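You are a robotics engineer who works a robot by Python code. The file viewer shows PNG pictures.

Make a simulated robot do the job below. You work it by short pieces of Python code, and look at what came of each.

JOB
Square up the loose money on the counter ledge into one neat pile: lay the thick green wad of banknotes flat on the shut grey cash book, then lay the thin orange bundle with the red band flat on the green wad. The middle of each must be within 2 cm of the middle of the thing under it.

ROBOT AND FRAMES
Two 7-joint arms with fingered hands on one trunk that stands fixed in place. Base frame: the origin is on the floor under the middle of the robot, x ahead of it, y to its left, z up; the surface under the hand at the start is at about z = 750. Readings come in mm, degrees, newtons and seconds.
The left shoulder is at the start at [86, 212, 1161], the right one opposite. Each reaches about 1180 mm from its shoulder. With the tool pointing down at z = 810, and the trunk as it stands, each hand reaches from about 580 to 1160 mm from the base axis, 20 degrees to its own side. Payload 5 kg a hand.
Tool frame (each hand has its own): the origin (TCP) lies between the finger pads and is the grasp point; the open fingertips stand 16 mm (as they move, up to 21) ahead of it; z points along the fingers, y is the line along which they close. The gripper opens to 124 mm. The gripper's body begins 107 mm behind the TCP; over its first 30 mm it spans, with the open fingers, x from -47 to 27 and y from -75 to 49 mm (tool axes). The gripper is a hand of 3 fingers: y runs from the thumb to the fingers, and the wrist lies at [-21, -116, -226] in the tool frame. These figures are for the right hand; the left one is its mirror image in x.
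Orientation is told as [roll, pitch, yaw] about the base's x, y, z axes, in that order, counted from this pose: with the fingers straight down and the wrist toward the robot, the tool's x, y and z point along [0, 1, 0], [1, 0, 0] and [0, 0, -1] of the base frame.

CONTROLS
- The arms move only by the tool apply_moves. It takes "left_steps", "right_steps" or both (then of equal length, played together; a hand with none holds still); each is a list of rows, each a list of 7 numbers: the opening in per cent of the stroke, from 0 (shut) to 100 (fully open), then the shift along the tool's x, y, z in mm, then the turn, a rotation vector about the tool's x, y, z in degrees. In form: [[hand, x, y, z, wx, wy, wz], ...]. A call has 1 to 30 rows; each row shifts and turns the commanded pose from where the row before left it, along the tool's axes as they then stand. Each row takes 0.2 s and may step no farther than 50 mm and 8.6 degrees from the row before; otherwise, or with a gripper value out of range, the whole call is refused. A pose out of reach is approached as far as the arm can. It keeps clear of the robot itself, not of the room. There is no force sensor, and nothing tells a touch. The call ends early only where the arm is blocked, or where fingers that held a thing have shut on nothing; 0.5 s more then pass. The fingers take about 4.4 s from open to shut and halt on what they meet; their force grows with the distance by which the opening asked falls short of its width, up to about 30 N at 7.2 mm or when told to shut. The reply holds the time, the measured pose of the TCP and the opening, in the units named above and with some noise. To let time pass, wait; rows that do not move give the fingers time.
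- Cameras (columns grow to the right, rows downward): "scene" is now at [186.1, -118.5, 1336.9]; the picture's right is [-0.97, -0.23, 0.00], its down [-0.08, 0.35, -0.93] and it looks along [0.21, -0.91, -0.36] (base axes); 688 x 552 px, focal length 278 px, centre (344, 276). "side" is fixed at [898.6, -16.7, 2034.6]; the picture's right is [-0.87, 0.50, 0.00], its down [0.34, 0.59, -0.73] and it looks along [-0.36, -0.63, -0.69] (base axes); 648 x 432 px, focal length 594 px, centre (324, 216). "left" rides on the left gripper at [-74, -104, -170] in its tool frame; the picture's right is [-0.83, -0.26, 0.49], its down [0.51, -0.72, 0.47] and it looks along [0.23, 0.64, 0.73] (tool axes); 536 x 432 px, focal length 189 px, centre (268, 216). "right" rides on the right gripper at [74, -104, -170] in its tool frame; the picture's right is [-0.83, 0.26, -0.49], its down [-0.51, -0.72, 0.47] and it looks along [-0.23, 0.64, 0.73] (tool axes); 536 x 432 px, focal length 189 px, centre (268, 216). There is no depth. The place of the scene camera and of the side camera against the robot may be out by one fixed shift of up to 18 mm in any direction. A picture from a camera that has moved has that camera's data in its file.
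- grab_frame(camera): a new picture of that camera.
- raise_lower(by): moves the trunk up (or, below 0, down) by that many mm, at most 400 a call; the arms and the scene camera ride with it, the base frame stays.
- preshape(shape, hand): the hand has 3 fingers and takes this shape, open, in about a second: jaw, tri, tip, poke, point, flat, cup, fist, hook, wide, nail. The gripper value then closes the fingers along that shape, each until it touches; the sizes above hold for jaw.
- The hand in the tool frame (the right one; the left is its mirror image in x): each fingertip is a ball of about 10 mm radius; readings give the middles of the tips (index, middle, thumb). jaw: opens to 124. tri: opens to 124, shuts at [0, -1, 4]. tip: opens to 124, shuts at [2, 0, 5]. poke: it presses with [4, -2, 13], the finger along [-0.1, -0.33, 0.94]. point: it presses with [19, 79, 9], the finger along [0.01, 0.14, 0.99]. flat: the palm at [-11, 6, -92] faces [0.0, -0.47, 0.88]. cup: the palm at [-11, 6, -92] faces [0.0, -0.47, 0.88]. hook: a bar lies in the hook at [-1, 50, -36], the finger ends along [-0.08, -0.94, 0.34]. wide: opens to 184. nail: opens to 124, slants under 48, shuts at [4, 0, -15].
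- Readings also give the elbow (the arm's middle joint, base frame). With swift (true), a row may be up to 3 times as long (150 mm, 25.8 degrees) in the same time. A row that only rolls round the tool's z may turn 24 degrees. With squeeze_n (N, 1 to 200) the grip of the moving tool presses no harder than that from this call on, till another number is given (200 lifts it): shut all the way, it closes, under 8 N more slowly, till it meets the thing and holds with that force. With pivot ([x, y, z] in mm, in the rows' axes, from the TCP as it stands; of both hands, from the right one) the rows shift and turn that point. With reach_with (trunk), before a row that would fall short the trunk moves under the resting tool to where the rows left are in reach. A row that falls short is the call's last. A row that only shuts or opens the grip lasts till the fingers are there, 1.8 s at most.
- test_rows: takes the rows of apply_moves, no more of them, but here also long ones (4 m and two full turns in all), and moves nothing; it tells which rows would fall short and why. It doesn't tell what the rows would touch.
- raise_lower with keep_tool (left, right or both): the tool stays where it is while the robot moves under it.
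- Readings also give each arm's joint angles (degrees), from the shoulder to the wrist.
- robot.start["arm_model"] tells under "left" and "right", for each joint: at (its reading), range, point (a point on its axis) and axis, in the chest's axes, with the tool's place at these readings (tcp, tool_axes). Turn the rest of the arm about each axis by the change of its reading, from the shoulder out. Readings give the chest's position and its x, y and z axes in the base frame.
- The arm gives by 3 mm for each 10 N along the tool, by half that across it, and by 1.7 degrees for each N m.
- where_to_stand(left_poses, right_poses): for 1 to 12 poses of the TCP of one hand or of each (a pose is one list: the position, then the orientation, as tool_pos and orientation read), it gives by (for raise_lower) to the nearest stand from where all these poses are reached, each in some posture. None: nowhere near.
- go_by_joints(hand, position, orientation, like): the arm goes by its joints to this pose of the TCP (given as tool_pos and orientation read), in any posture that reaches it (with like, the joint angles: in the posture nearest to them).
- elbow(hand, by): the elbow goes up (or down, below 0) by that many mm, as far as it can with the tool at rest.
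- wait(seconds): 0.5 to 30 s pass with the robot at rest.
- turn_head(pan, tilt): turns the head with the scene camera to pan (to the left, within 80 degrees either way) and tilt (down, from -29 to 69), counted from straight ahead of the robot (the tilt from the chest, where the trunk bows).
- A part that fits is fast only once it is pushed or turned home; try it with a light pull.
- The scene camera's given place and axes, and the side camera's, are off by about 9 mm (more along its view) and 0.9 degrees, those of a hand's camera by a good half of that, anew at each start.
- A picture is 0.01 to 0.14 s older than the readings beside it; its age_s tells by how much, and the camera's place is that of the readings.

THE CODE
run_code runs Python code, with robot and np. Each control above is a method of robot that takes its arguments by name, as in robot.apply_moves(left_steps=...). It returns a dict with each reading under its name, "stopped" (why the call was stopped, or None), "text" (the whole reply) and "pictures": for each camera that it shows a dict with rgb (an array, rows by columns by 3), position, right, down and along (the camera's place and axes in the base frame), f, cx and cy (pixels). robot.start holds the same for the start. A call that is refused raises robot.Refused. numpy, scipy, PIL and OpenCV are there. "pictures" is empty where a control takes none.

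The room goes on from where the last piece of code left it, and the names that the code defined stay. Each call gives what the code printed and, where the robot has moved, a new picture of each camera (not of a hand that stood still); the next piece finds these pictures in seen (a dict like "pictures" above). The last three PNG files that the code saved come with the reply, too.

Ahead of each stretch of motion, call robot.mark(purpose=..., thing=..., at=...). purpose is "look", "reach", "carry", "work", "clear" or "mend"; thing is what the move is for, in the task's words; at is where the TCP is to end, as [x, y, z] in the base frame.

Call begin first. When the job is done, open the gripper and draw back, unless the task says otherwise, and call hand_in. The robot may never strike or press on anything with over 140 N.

Request:
begin()

```text
The code runs in /workdir/runs/start0.
t: 0.0
left_tool_pos: [831.7, -15.2, 1344.5]
left_orientation: [0.0, 0.0, 0.0]
left_opening: 123.7
left_shape: jaw
left_fingertips: [[-9.0, 71.3, 4.4], [16.0, 70.5, 5.0], [0.3, -72.0, 1.8]]
left_joint angles: [150.1, 19.7, -81.4, 73.8, -99.9, 92.8, -126.7]
left_elbow: [494.5, 338.7, 1383.4]
right_tool_pos: [370.0, -475.6, 1332.6]
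right_orientation: [0.1, 0.0, 0.0]
right_opening: 123.7
right_shape: jaw
right_fingertips: [[8.7, 70.9, 4.1], [-16.3, 72.4, 4.5], [0.3, -71.9, 2.5]]
right_joint angles: [93.2, 112.0, -8.4, 121.2, 115.8, -93.4, 25.7]
right_elbow: [-48.9, -657.9, 1277.0]
trunk travel left (down, up): [-354.0, 209.0]
chest position: [68.0, 0.3, 1171.9]
chest axes: [[0.845, 0.0, -0.5348], [0.0, 1.0, 0.0], [0.5348, 0.0, 0.845]]
head pan, tilt: [-76.8, 21.3]
at 0 s; pictures: scene, right, left, side
```

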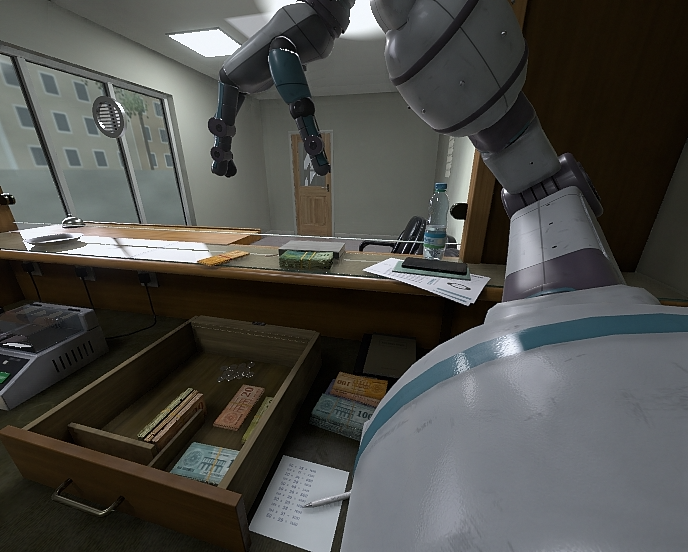

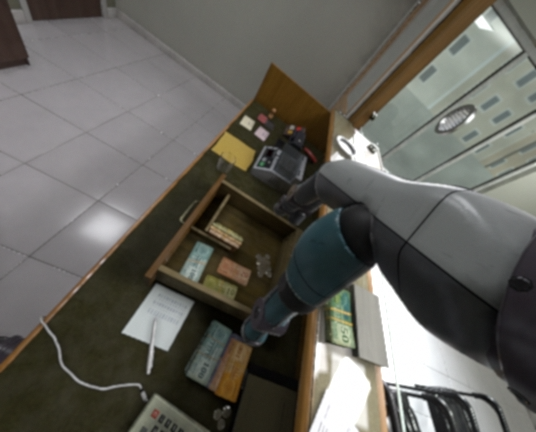

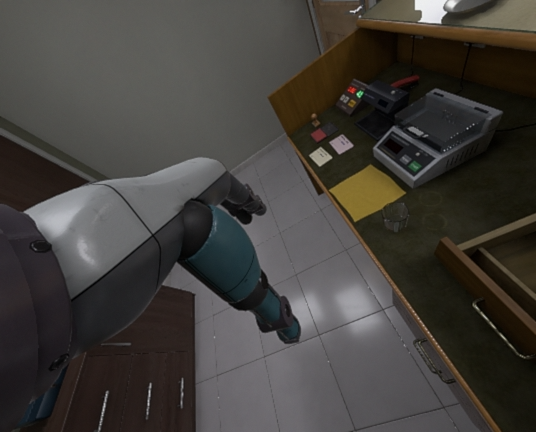

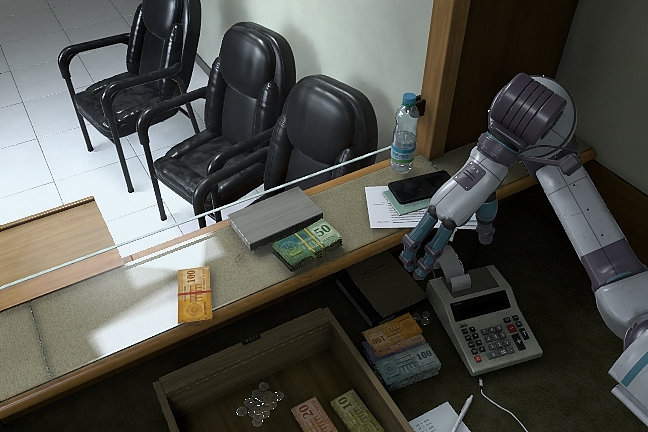

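```python
import numpy as np, cv2
from PIL import Image
S=robot.start
print(S.keys())
for k,v in S['pictures'].items():
    print(k,{a:(b if a!='rgb' else b.shape) for a,b in v.items()})
print(S['arm_model'])
def crop(p,box,sc,name):
    im=Image.fromarray(p['rgb']).crop(box)
    im=im.resize((im.width*sc,im.height*sc),Image.BICUBIC); im.save(name)
P0=S['pictures']
crop(P0['side'],(160,160,380,340),5,'a.png')
crop(P0['scene'],(180,210,400,300),6,'b.png')
crop(P0['right'],(290,250,420,400),6,'c.png')
```

```text
dict_keys(['stopped', 'text', 't', 'left_tool_pos', 'left_orientation', 'left_opening', 'left_shape', 'left_fingertips', 'left_joint angles', 'left_elbow', 'right_tool_pos', 'right_orientation', 'right_opening', 'right_shape', 'right_fingertips', 'right_joint angles', 'right_elbow', 'trunk travel left (down, up)', 'chest position', 'chest axes', 'head pan, tilt', 'pictures', 'arm_model'])
scene {'position': array([ 186.1, -118.5, 1336.9]), 'right': array([-0.9736, -0.2283,  0.    ]), 'down': array([-0.0828,  0.3532, -0.9319]), 'along': array([ 0.2127, -0.9073, -0.3627]), 'f': 278.0, 'cx': 344.0, 'cy': 276.0, 'age_s': 0.125, 'rgb': (552, 688, 3)}
right {'position': array([ 265.7, -398.4, 1503.2]), 'right': array([ 0.2622, -0.8287,  0.4943]), 'down': array([-0.7205, -0.5089, -0.4709]), 'along': array([ 0.6419, -0.2326, -0.7306]), 'f': 189.2, 'cx': 268.0, 'cy': 216.0, 'age_s': 0.091, 'rgb': (432, 536, 3)}
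left {'position': array([ 729.5,  -88.9, 1515.2]), 'right': array([-0.2608, -0.831 , -0.4915]), 'down': array([-0.7224,  0.5056, -0.4716]), 'along': array([ 0.6404,  0.232 , -0.7322]), 'f': 189.2, 'cx': 268.0, 'cy': 216.0, 'age_s': 0.093, 'rgb': (432, 536, 3)}
side {'position': array([ 898.6,  -16.7, 2034.6]), 'right': array([-0.866 ,  0.5001,  0.    ]), 'down': array([ 0.3429,  0.5938, -0.7279]), 'along': array([-0.364 , -0.6303, -0.6857]), 'f': 593.5, 'cx': 324.0, 'cy': 216.0, 'age_s': 0.09, 'rgb': (432, 648, 3)}
{'left': {'at': [150.11, 19.66, -81.35, 73.8, -99.87, 92.83, -126.7], 'range': [[-66.0, 170.0], [-23.0, 147.0], [-147.0, 147.0], [2.0, 144.0], [-164.0, 164.0], [-115.0, 115.0], [-172.0, 172.0]], 'point': [[20.0, 127.9, 0.0], [20.0, 211.7, 0.0], [87.3, 260.0, 117.2], [245.7, 339.2, 403.6], [284.8, 247.1, 509.7], [334.3, 6.8, 682.8], [385.8, 6.8, 663.4]], 'axis': [[0.0, -1.0, 0.0], [-0.867, 0.0, 0.4982], [-0.4692, -0.3364, -0.8165], [0.8824, -0.1416, -0.4487], [-0.1648, 0.8002, -0.5767], [0.2829, 0.5985, 0.7495], [-0.9356, 0.0001, 0.3531]], 'slides': [False, False, False, False, False, False, False], 'tcp': [552.8, -14.6, 554.2], 'tool_axes': [[-0.0003, 1.0, -0.001], [0.845, 0.0008, 0.5347], [0.5347, -0.0007, -0.845]]}, 'right': {'at': [93.2, 111.96, -8.44, 121.21, 115.82, -93.37, 25.73], 'range': [[-66.0, 170.0], [-23.0, 147.0], [-147.0, 147.0], [2.0, 144.0], [-164.0, 164.0], [-115.0, 115.0], [-172.0, 172.0]], 'point': [[20.0, -128.0, 0.0], [20.0, -211.7, 0.0], [-33.6, -344.8, -3.0], [-155.7, -657.4, 25.7], [-128.6, -625.6, 165.4], [-49.8, -495.4, 424.3], [1.7, -495.4, 404.9]], 'axis': [[0.0, -1.0, 0.0], [0.0558, 0.0, -0.9984], [-0.3733, -0.9275, -0.0209], [-0.9242, 0.3699, 0.0953], [0.2624, 0.4337, 0.862], [0.1527, -0.9007, 0.4066], [0.9357, -0.0006, -0.3527]],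 'slides': [False, False, False, False, False, False, False], 'tcp': [168.7, -474.2, 295.7], 'tool_axes': [[0.0004, 1.0, -0.0005], [0.8448, -0.0001, 0.5351], [0.5351, -0.0006, -0.8448]]}}
at 0 s; pictures: a.png, b.png, c.png
```

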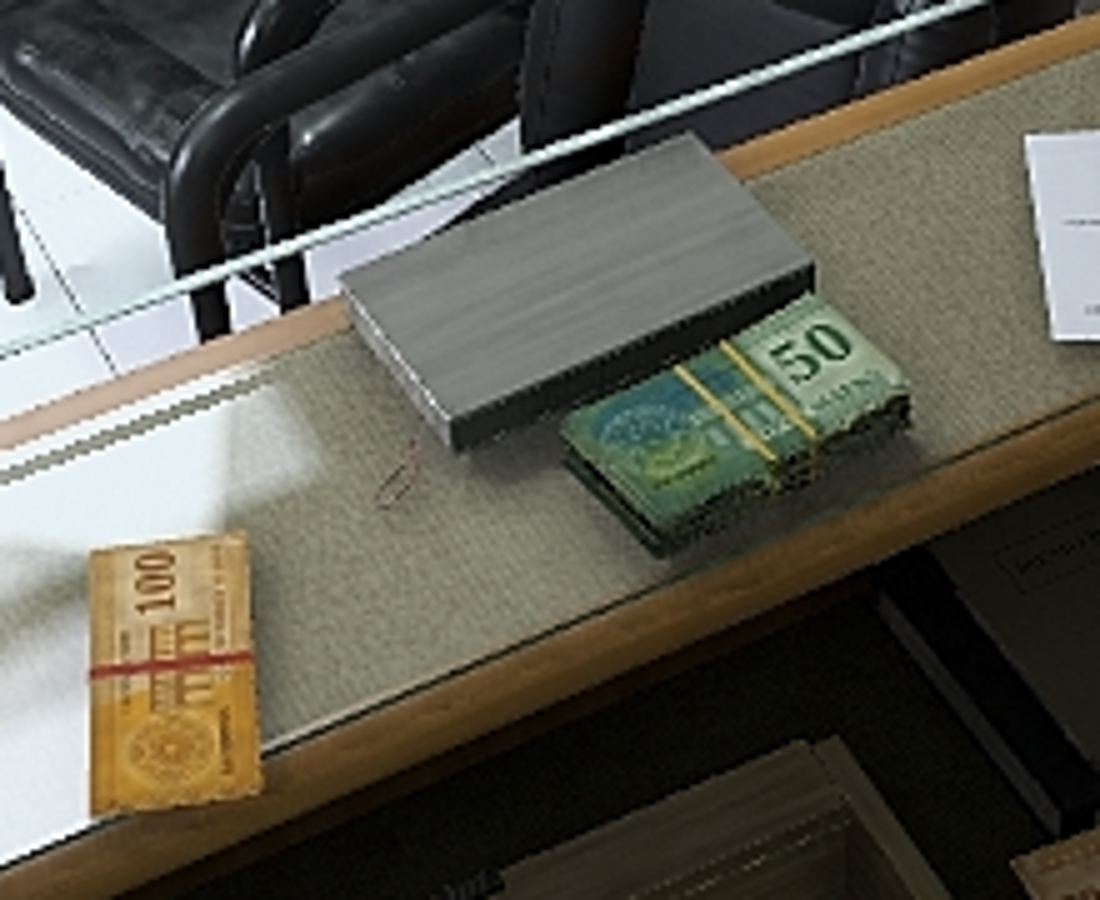

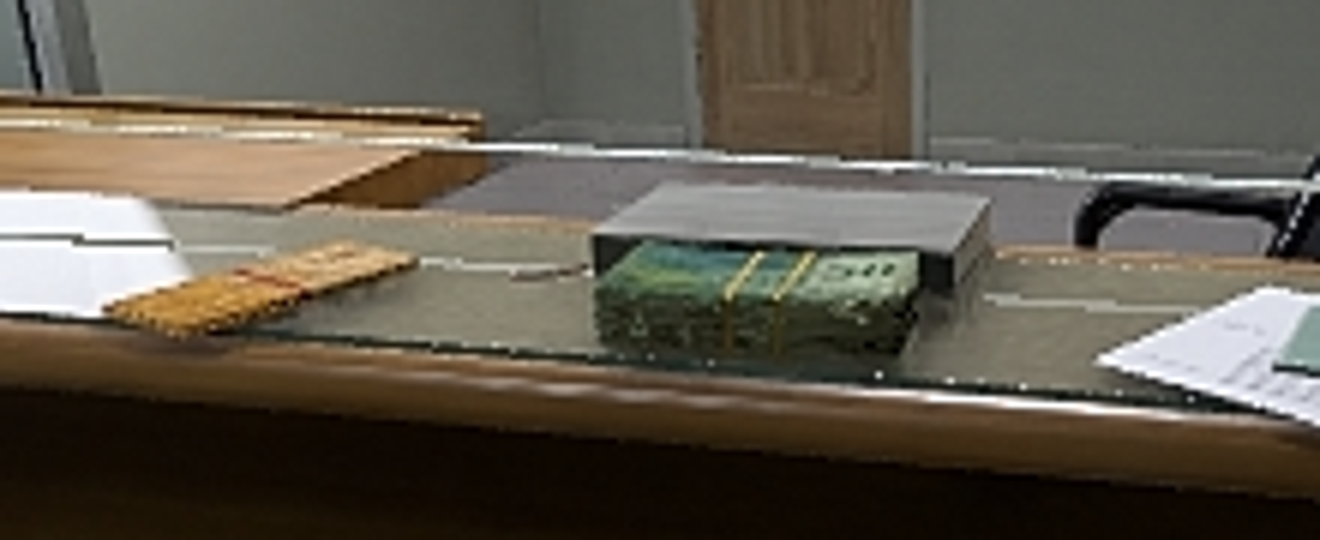

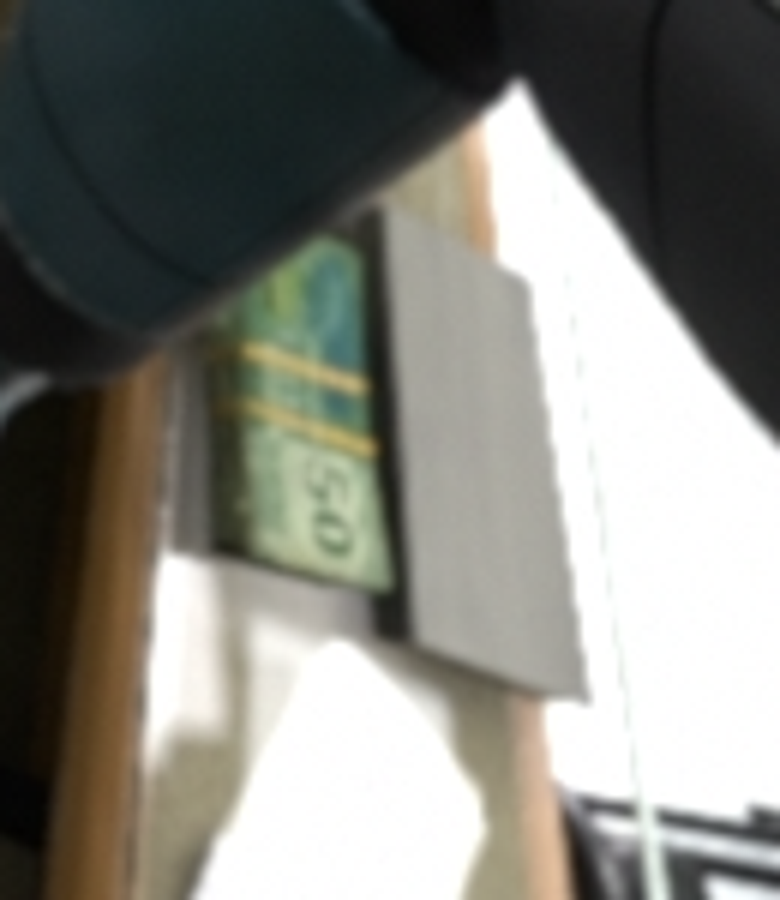

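```python
def avg(cam,n=6):
    ims=[];p=None
    for i in range(n):
        r=robot.grab_frame(camera=cam); p=r['pictures'][cam]; ims.append(p['rgb'].astype(float))
    p=dict(p); p['rgb']=np.mean(ims,0).round().astype(np.uint8); return p
A={c:avg(c) for c in ['side','scene','right']}
def ray(p,uv):
    d=np.array(p['along'])+np.array(p['right'])*(uv[0]-p['cx'])/p['f']+np.array(p['down'])*(uv[1]-p['cy'])/p['f']
    return np.array(p['position'],float),d/np.linalg.norm(d)
def proj(p,X):
    X=np.array(X,float)-p['position']
    z=X@p['along']
    return np.stack([p['cx']+p['f']*(X@p['right'])/z,p['cy']+p['f']*(X@p['down'])/z],-1)
def tri(*obs):
    M=np.zeros((3,3));b=np.zeros(3)
    rs=[ray(p,uv) for p,uv in obs]
    for o,d in rs:
        Q=np.eye(3)-np.outer(d,d);M+=Q;b+=Q@o
    X=np.linalg.solve(M,b)
    return X.round(1),[round(float(np.linalg.norm(np.cross(X-o,d))),1) for o,d in rs]
def onz(p,uv,z):
    o,d=ray(p,uv); return o+d*(z-o[2])/d[2]
sd=lambda u,v:(A['side'],(160+u/5,160+v/5))
sc=lambda u,v:(A['scene'],(180+u/6,210+v/6))
rt=lambda u,v:(A['right'],(290+u/6,250+v/6))
pts={'book FL':[sd(452,418),sc(592,234),rt(384,208)],
'book FR':[sd(814,260),sc(953,256),rt(412,640)],
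'book BR':[sd(692,132),sc(992,197),rt(588,700)],
'book BL':[sd(340,274),sc(665,182),rt(528,282)],
'wad FL':[sd(660,532),sc(597,285)],
'wad FR':[sd(910,385),sc(908,303),rt(250,555)],
'wad BR':[sd(812,294),sc(920,253),rt(392,592)],
'wad BL':[sd(560,424),sc(645,241),rt(358,243)],
'or FL':[sd(92,815),sc(105,310)],
'or FR':[sd(263,792),sc(190,328)],
'or BR':[sd(246,533),sc(418,258)],
'or BL':[sd(90,551),sc(343,241)],
}
for k,v in pts.items():
    print(k,tri(*v),tri(*v[:2]))
crop(A['side'],(0,0,648,432),2,'a.png')
crop(A['scene'],(0,0,688,552),2,'b.png')
crop(A['right'],(0,0,536,432),2,'c.png')
```

```text
book FL (array([ 578. , -889.6, 1092. ]), [5.1, 8.1, 7.6]) (array([ 580.6, -889.1, 1096.5]), [5.3, 5.3])
book FR (array([ 386. , -899.8, 1090.5]), [6.3, 7.7, 7.8]) (array([ 389.4, -900. , 1094.1]), [5.6, 5.6])
book BR (array([  392.5, -1009. ,  1093. ]), [6.8, 8.2, 6.2]) (array([  395. , -1008.6,  1096.1]), [6.7, 6.7])
book BL (array([  584. , -1000.6,  1092.7]), [5.3, 7.9, 7.4]) (array([ 586.7, -998.4, 1097.5]), [5.2, 5.2])
wad FL (array([ 530.9, -784.3, 1101.1]), [9.5, 9.5]) (array([ 530.9, -784.3, 1101.1]), [9.5, 9.5])
wad FR (array([ 387.6, -806.6, 1092.4]), [9.0, 11.4, 8.5]) (array([ 390.3, -810.1, 1095.1]), [9.1, 9.1])
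wad BR (array([ 398.6, -879.2, 1096. ]), [8.7, 9.0, 6.9]) (array([ 402.2, -878. , 1099.4]), [7.9, 7.9])
wad BL (array([ 539.5, -858.9, 1099.6]), [7.0, 9.7, 4.3]) (array([ 540.2, -860.9, 1101. ]), [8.2, 8.2])
or FL (array([ 790.8, -780.4, 1074.7]), [4.3, 4.3]) (array([ 790.8, -780.4, 1074.7]), [4.3, 4.3])
or FR (array([ 726.8, -757.8, 1076.4]), [6.2, 6.2]) (array([ 726.8, -757.8, 1076.4]), [6.2, 6.2])
or BR (array([ 681.7, -886.8, 1078. ]), [4.2, 4.2]) (array([ 681.7, -886.8, 1078. ]), [4.2, 4.2])
or BL (array([ 743.5, -912. , 1076.5]), [4.2, 4.2]) (array([ 743.5, -912. , 1076.5]), [4.2, 4.2])
at 0 s; pictures: a.png, b.png, c.png
```

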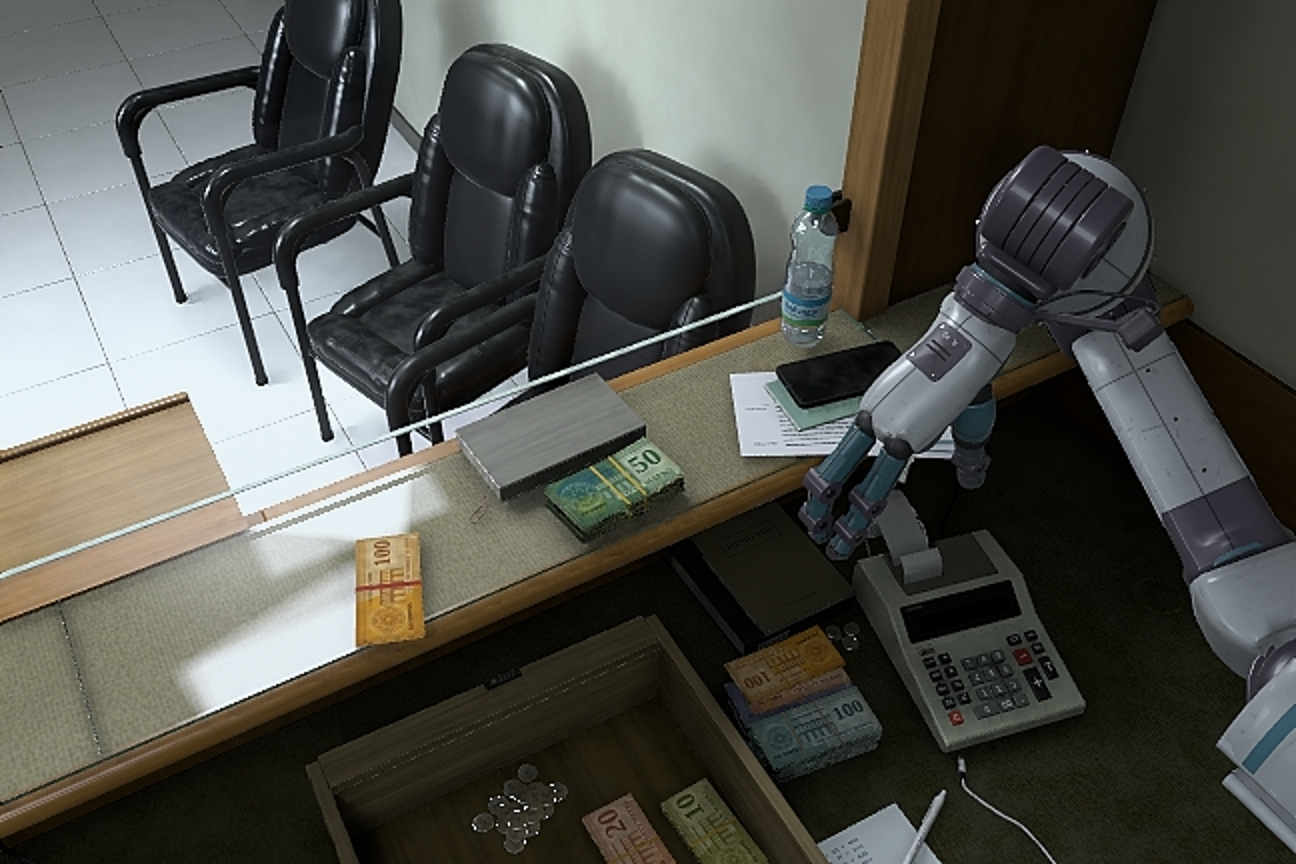

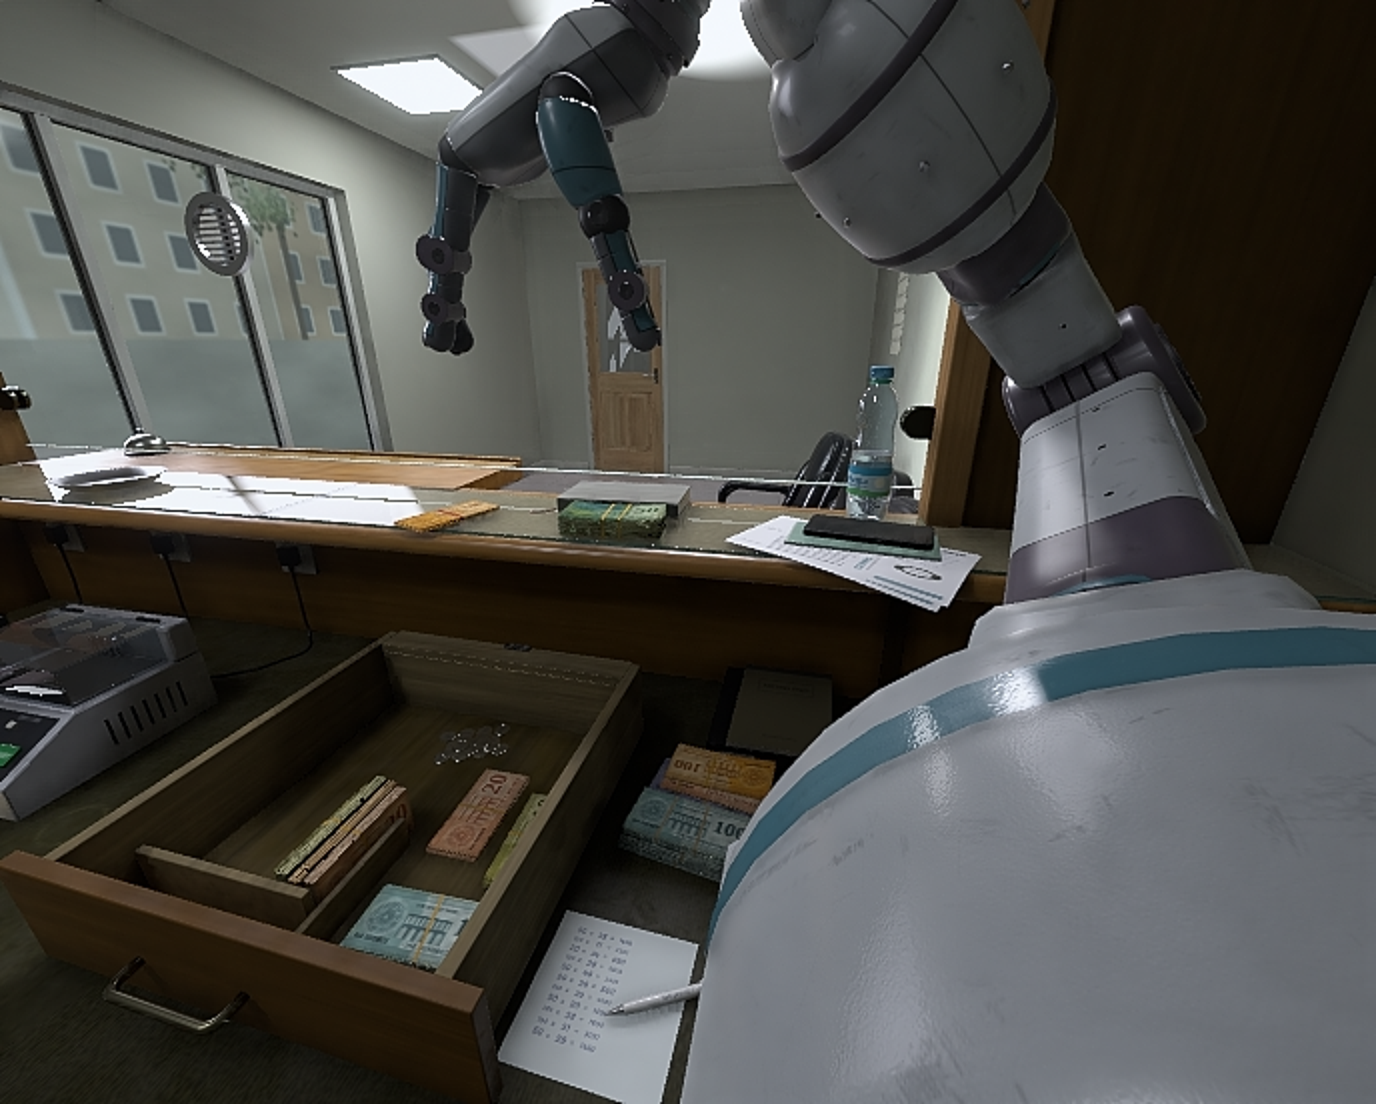

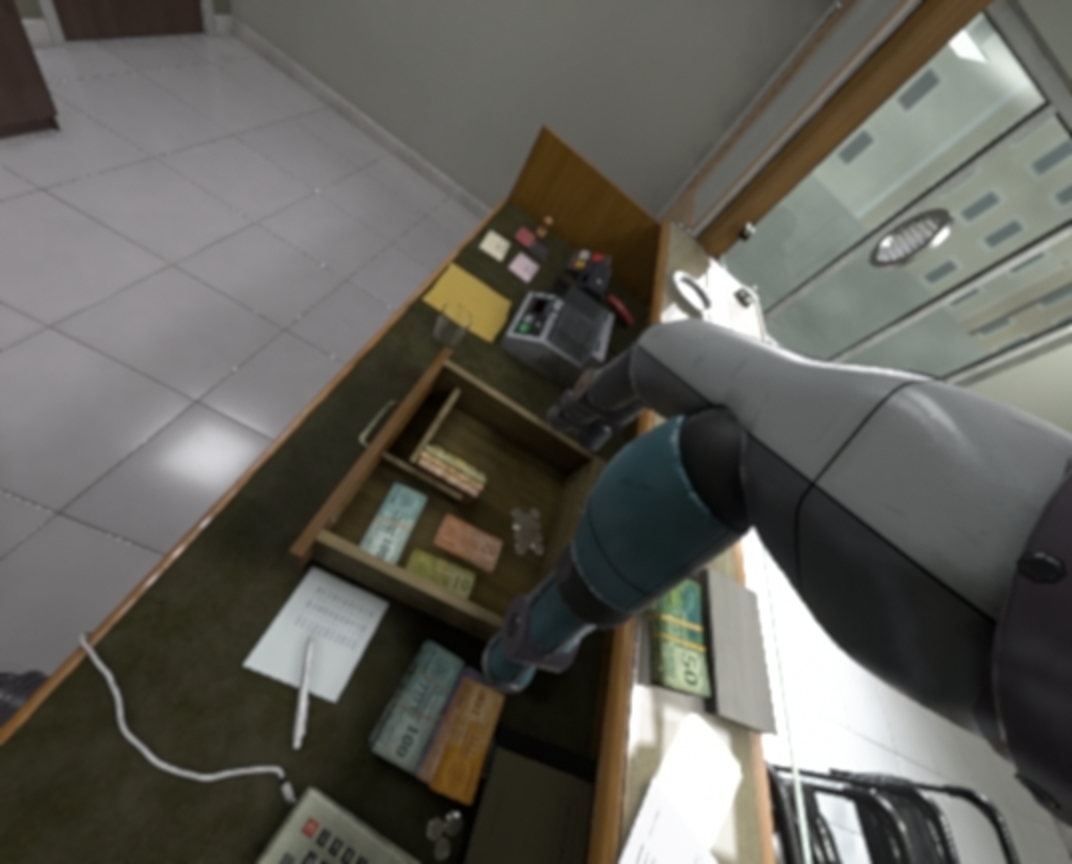

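```python
def plane(p,a,b):
    o,d1=ray(p,a);_,d2=ray(p,b);n=np.cross(d1,d2);n/=np.linalg.norm(n);return n,n@o
def line_at(pl,x):
    M=np.array([q[0][1:] for q in pl]);b=np.array([q[1]-q[0][0]*x for q in pl])
    s=np.linalg.lstsq(M,b,rcond=None)[0];return np.r_[x,s].round(1),(M@s-b).round(1)
gl=[plane(A['side'],(0,289),(391,147)),plane(A['scene'],(180,210+122/6),(400,210+184/6)),plane(A['right'],(290+570/6,250+280/6),(290+660/6,400))]
for x in (200,400,600,800): print('glass',line_at(gl,x),line_at(gl[:2],x))
crop(A['side'],(360,70,480,190),8,'a.png')
crop(A['scene'],(400,160,500,280),8,'b.png')
crop(A['right'],(320,80,500,200),6,'c.png')
```

```text
glass (array([ 200. , -990.5, 1123.2]), array([ 0.8,  0.4, -1.1])) (array([ 200. , -991.4, 1123.4]), array([ 0., -0.]))
glass (array([ 400. , -992.6, 1120.7]), array([ 1.3,  0.7, -1.9])) (array([ 400. , -994.1, 1121.1]), array([-0.,  0.]))
glass (array([ 600. , -994.8, 1118.3]), array([ 1.8,  1. , -2.7])) (array([ 600. , -996.9, 1118.8]), array([-0.,  0.]))
glass (array([ 800. , -996.9, 1115.8]), array([ 2.3,  1.3, -3.5])) (array([ 800. , -999.6, 1116.5]), array([-0., -0.]))
at 0 s; pictures: a.png, b.png, c.png
```

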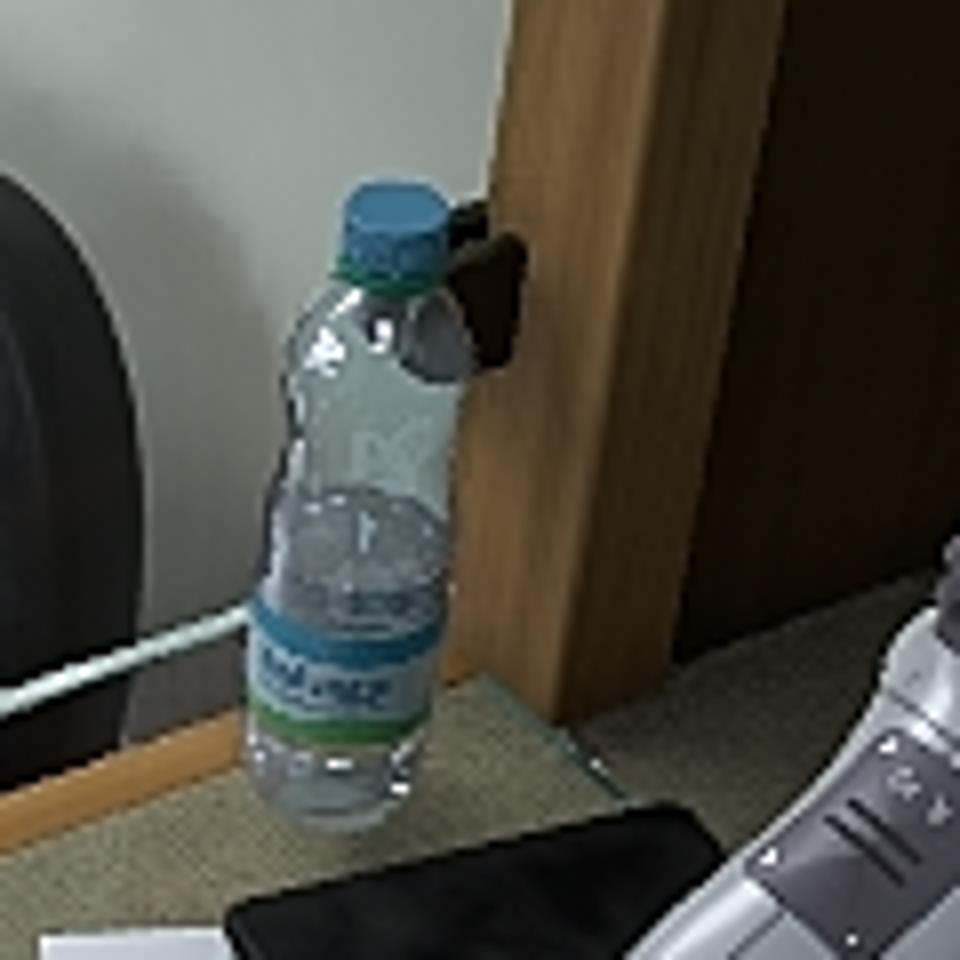

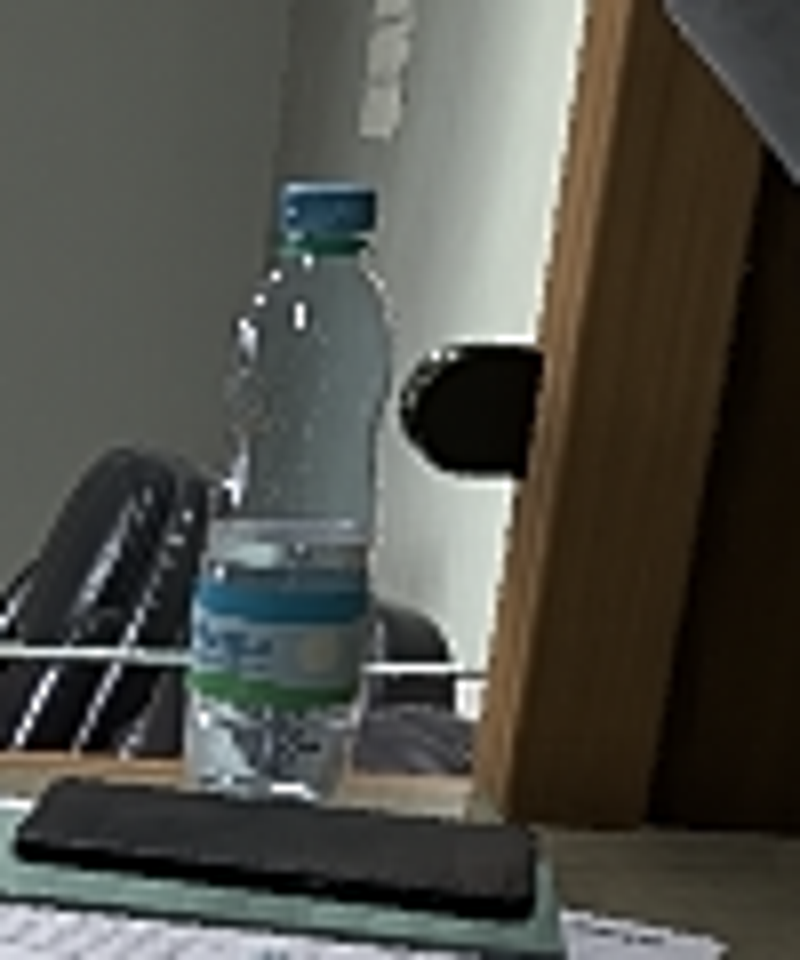

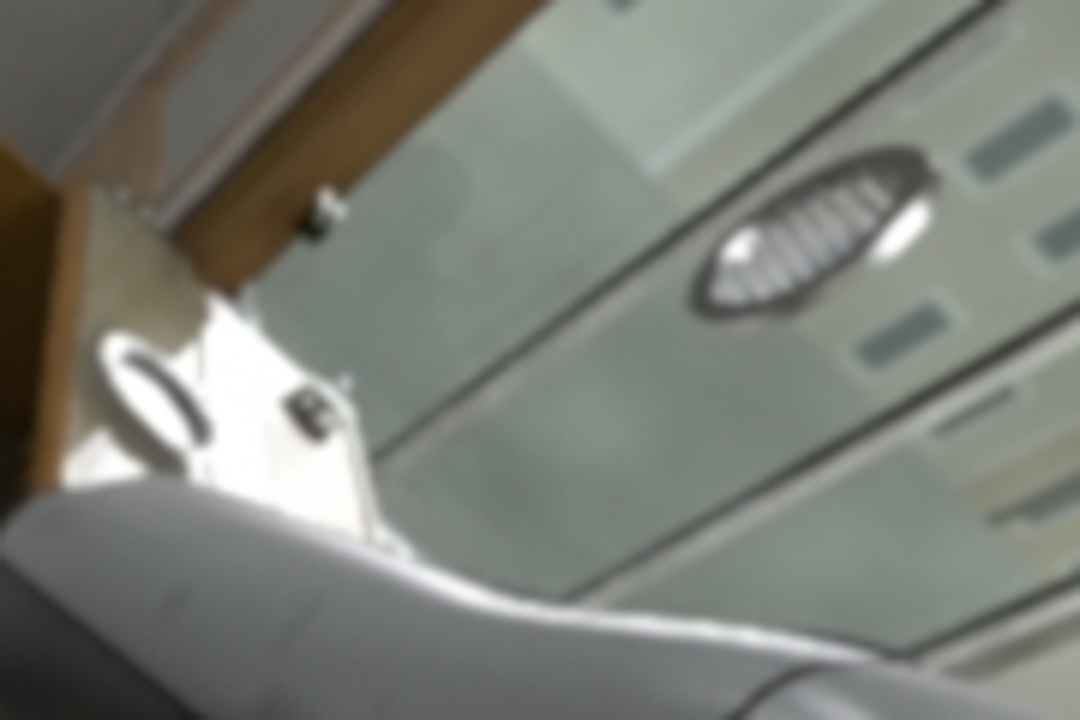

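```python
from scipy.spatial.transform import Rotation as Rot
from PIL import ImageDraw
R0=np.array([[0,1,0],[1,0,0],[0,0,-1.]]).T
def ori2R(o): return Rot.from_euler('xyz',o,degrees=True).as_matrix()@R0
def R2ori(R): return Rot.from_matrix(R@R0.T).as_euler('xyz',degrees=True)
def tips(r,h='right'):
    return np.array(r[h+'_tool_pos'])+np.array(r[h+'_fingertips'])@ori2R(r[h+'_orientation']).T
def cropm(p,box,s,name,pts=(),circ=(),lines=(),gamma=1.0):
    a=(255*(p['rgb']/255.)**gamma).astype(np.uint8)
    im=Image.fromarray(a).crop(box); im=im.resize((im.width*s,im.height*s),Image.BICUBIC); d=ImageDraw.Draw(im)
    f=lambda X:(proj(p,X)-box[:2])*s
    for X in pts:
        u,v=f(X); d.line([u-5,v,u+5,v],fill='red'); d.line([u,v-5,u,v+5],fill='red')
    for X,r in circ:
        u,v=f(X); rr=r*p['f']*s/((np.array(X)-p['position'])@p['along']); d.ellipse([u-rr,v-rr,u+rr,v+rr],outline='red')
    for a_,b_ in lines:
        d.line([*f(a_),*f(b_)],fill='red')
    im.save(name)
T=tips(S);print(T)
W=np.array(S['right_tool_pos'])+ori2R(S['right_orientation'])@[-21,-116,-226]
cropm(A['side'],(390,60,600,290),5,'a.png',circ=[(t,10) for t in T]+[(W,50)],pts=[W],gamma=.7)
cropm(A['scene'],(190,0,380,190),6,'b.png',circ=[(t,10) for t in T],gamma=.7)
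cropm(A['right'],(220,160,360,360),5,'c.png',circ=[(t,10) for t in T],gamma=.7)
```

```text
[[ 440.9        -466.8928574  1328.5151906 ]
 [ 442.4        -491.8921212  1328.071558  ]
 [ 298.1        -475.29563714 1330.10052741]]
at 0 s; pictures: a.png, b.png, c.png
```

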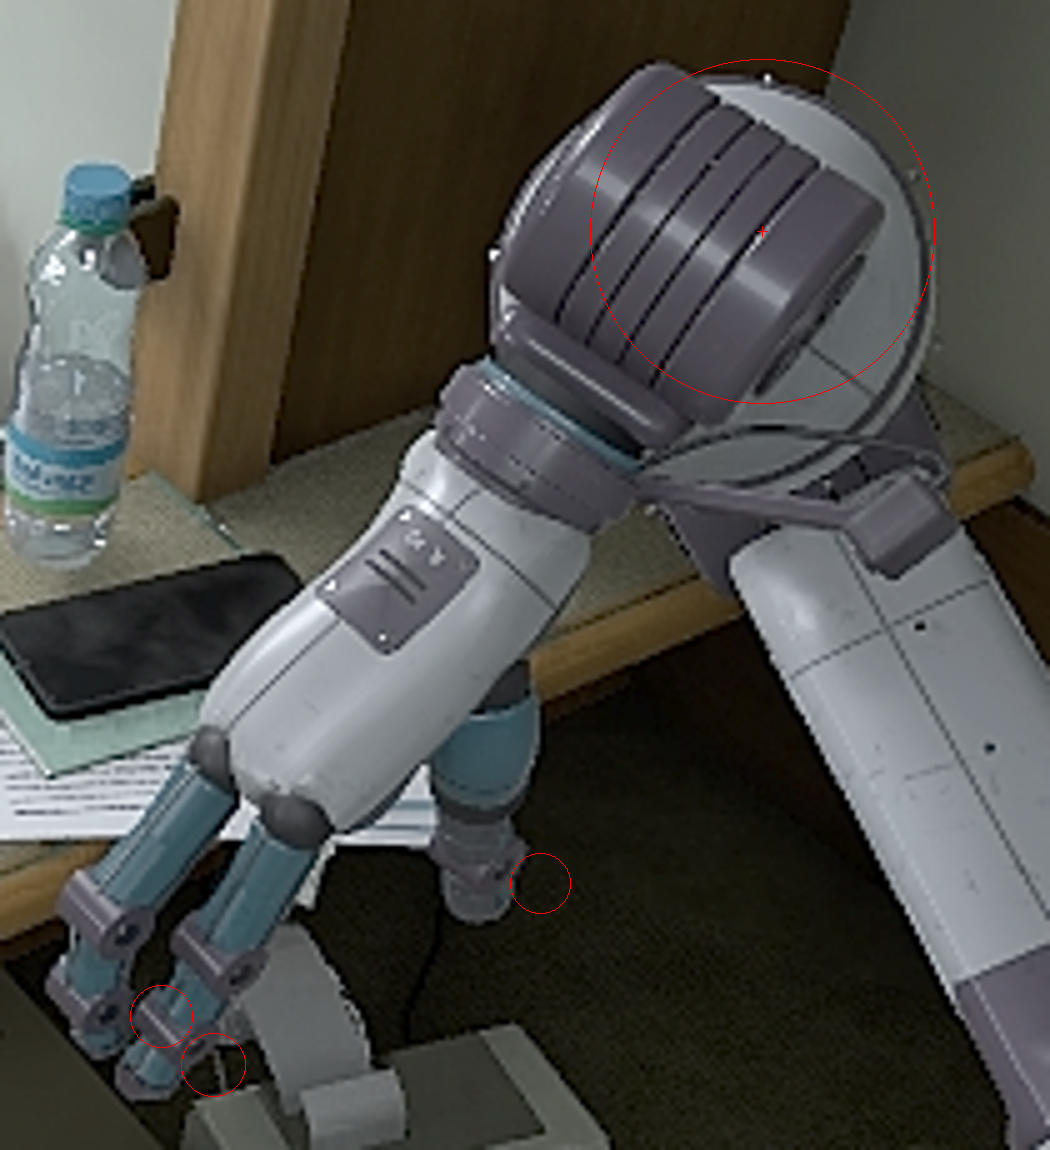

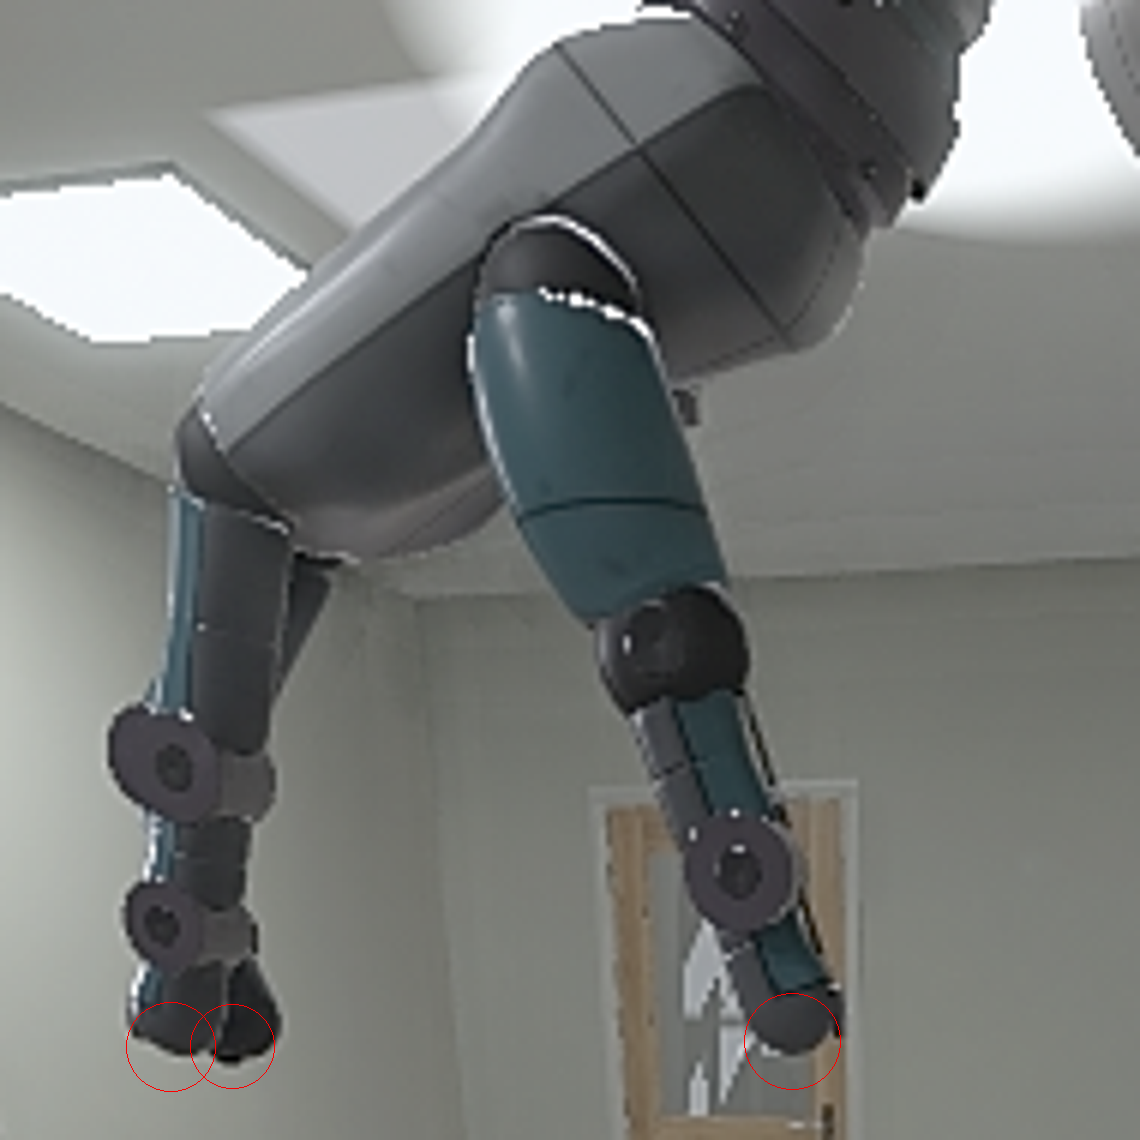

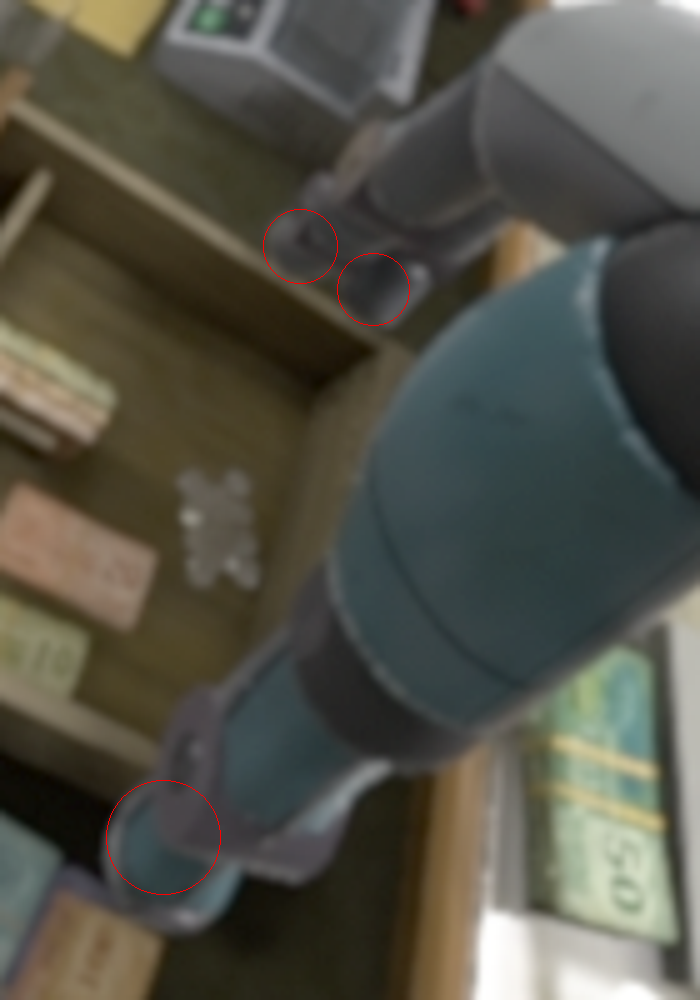

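```python
cropm(A['side'],(140,260,500,432),4,'a.png',gamma=.6)
cropm(A['scene'],(0,300,420,552),3,'b.png',gamma=.6)
cropm(A['right'],(110,160,320,410),5,'c.png',gamma=.6)
```

```text
at 0 s; pictures: a.png, b.png, c.png
```

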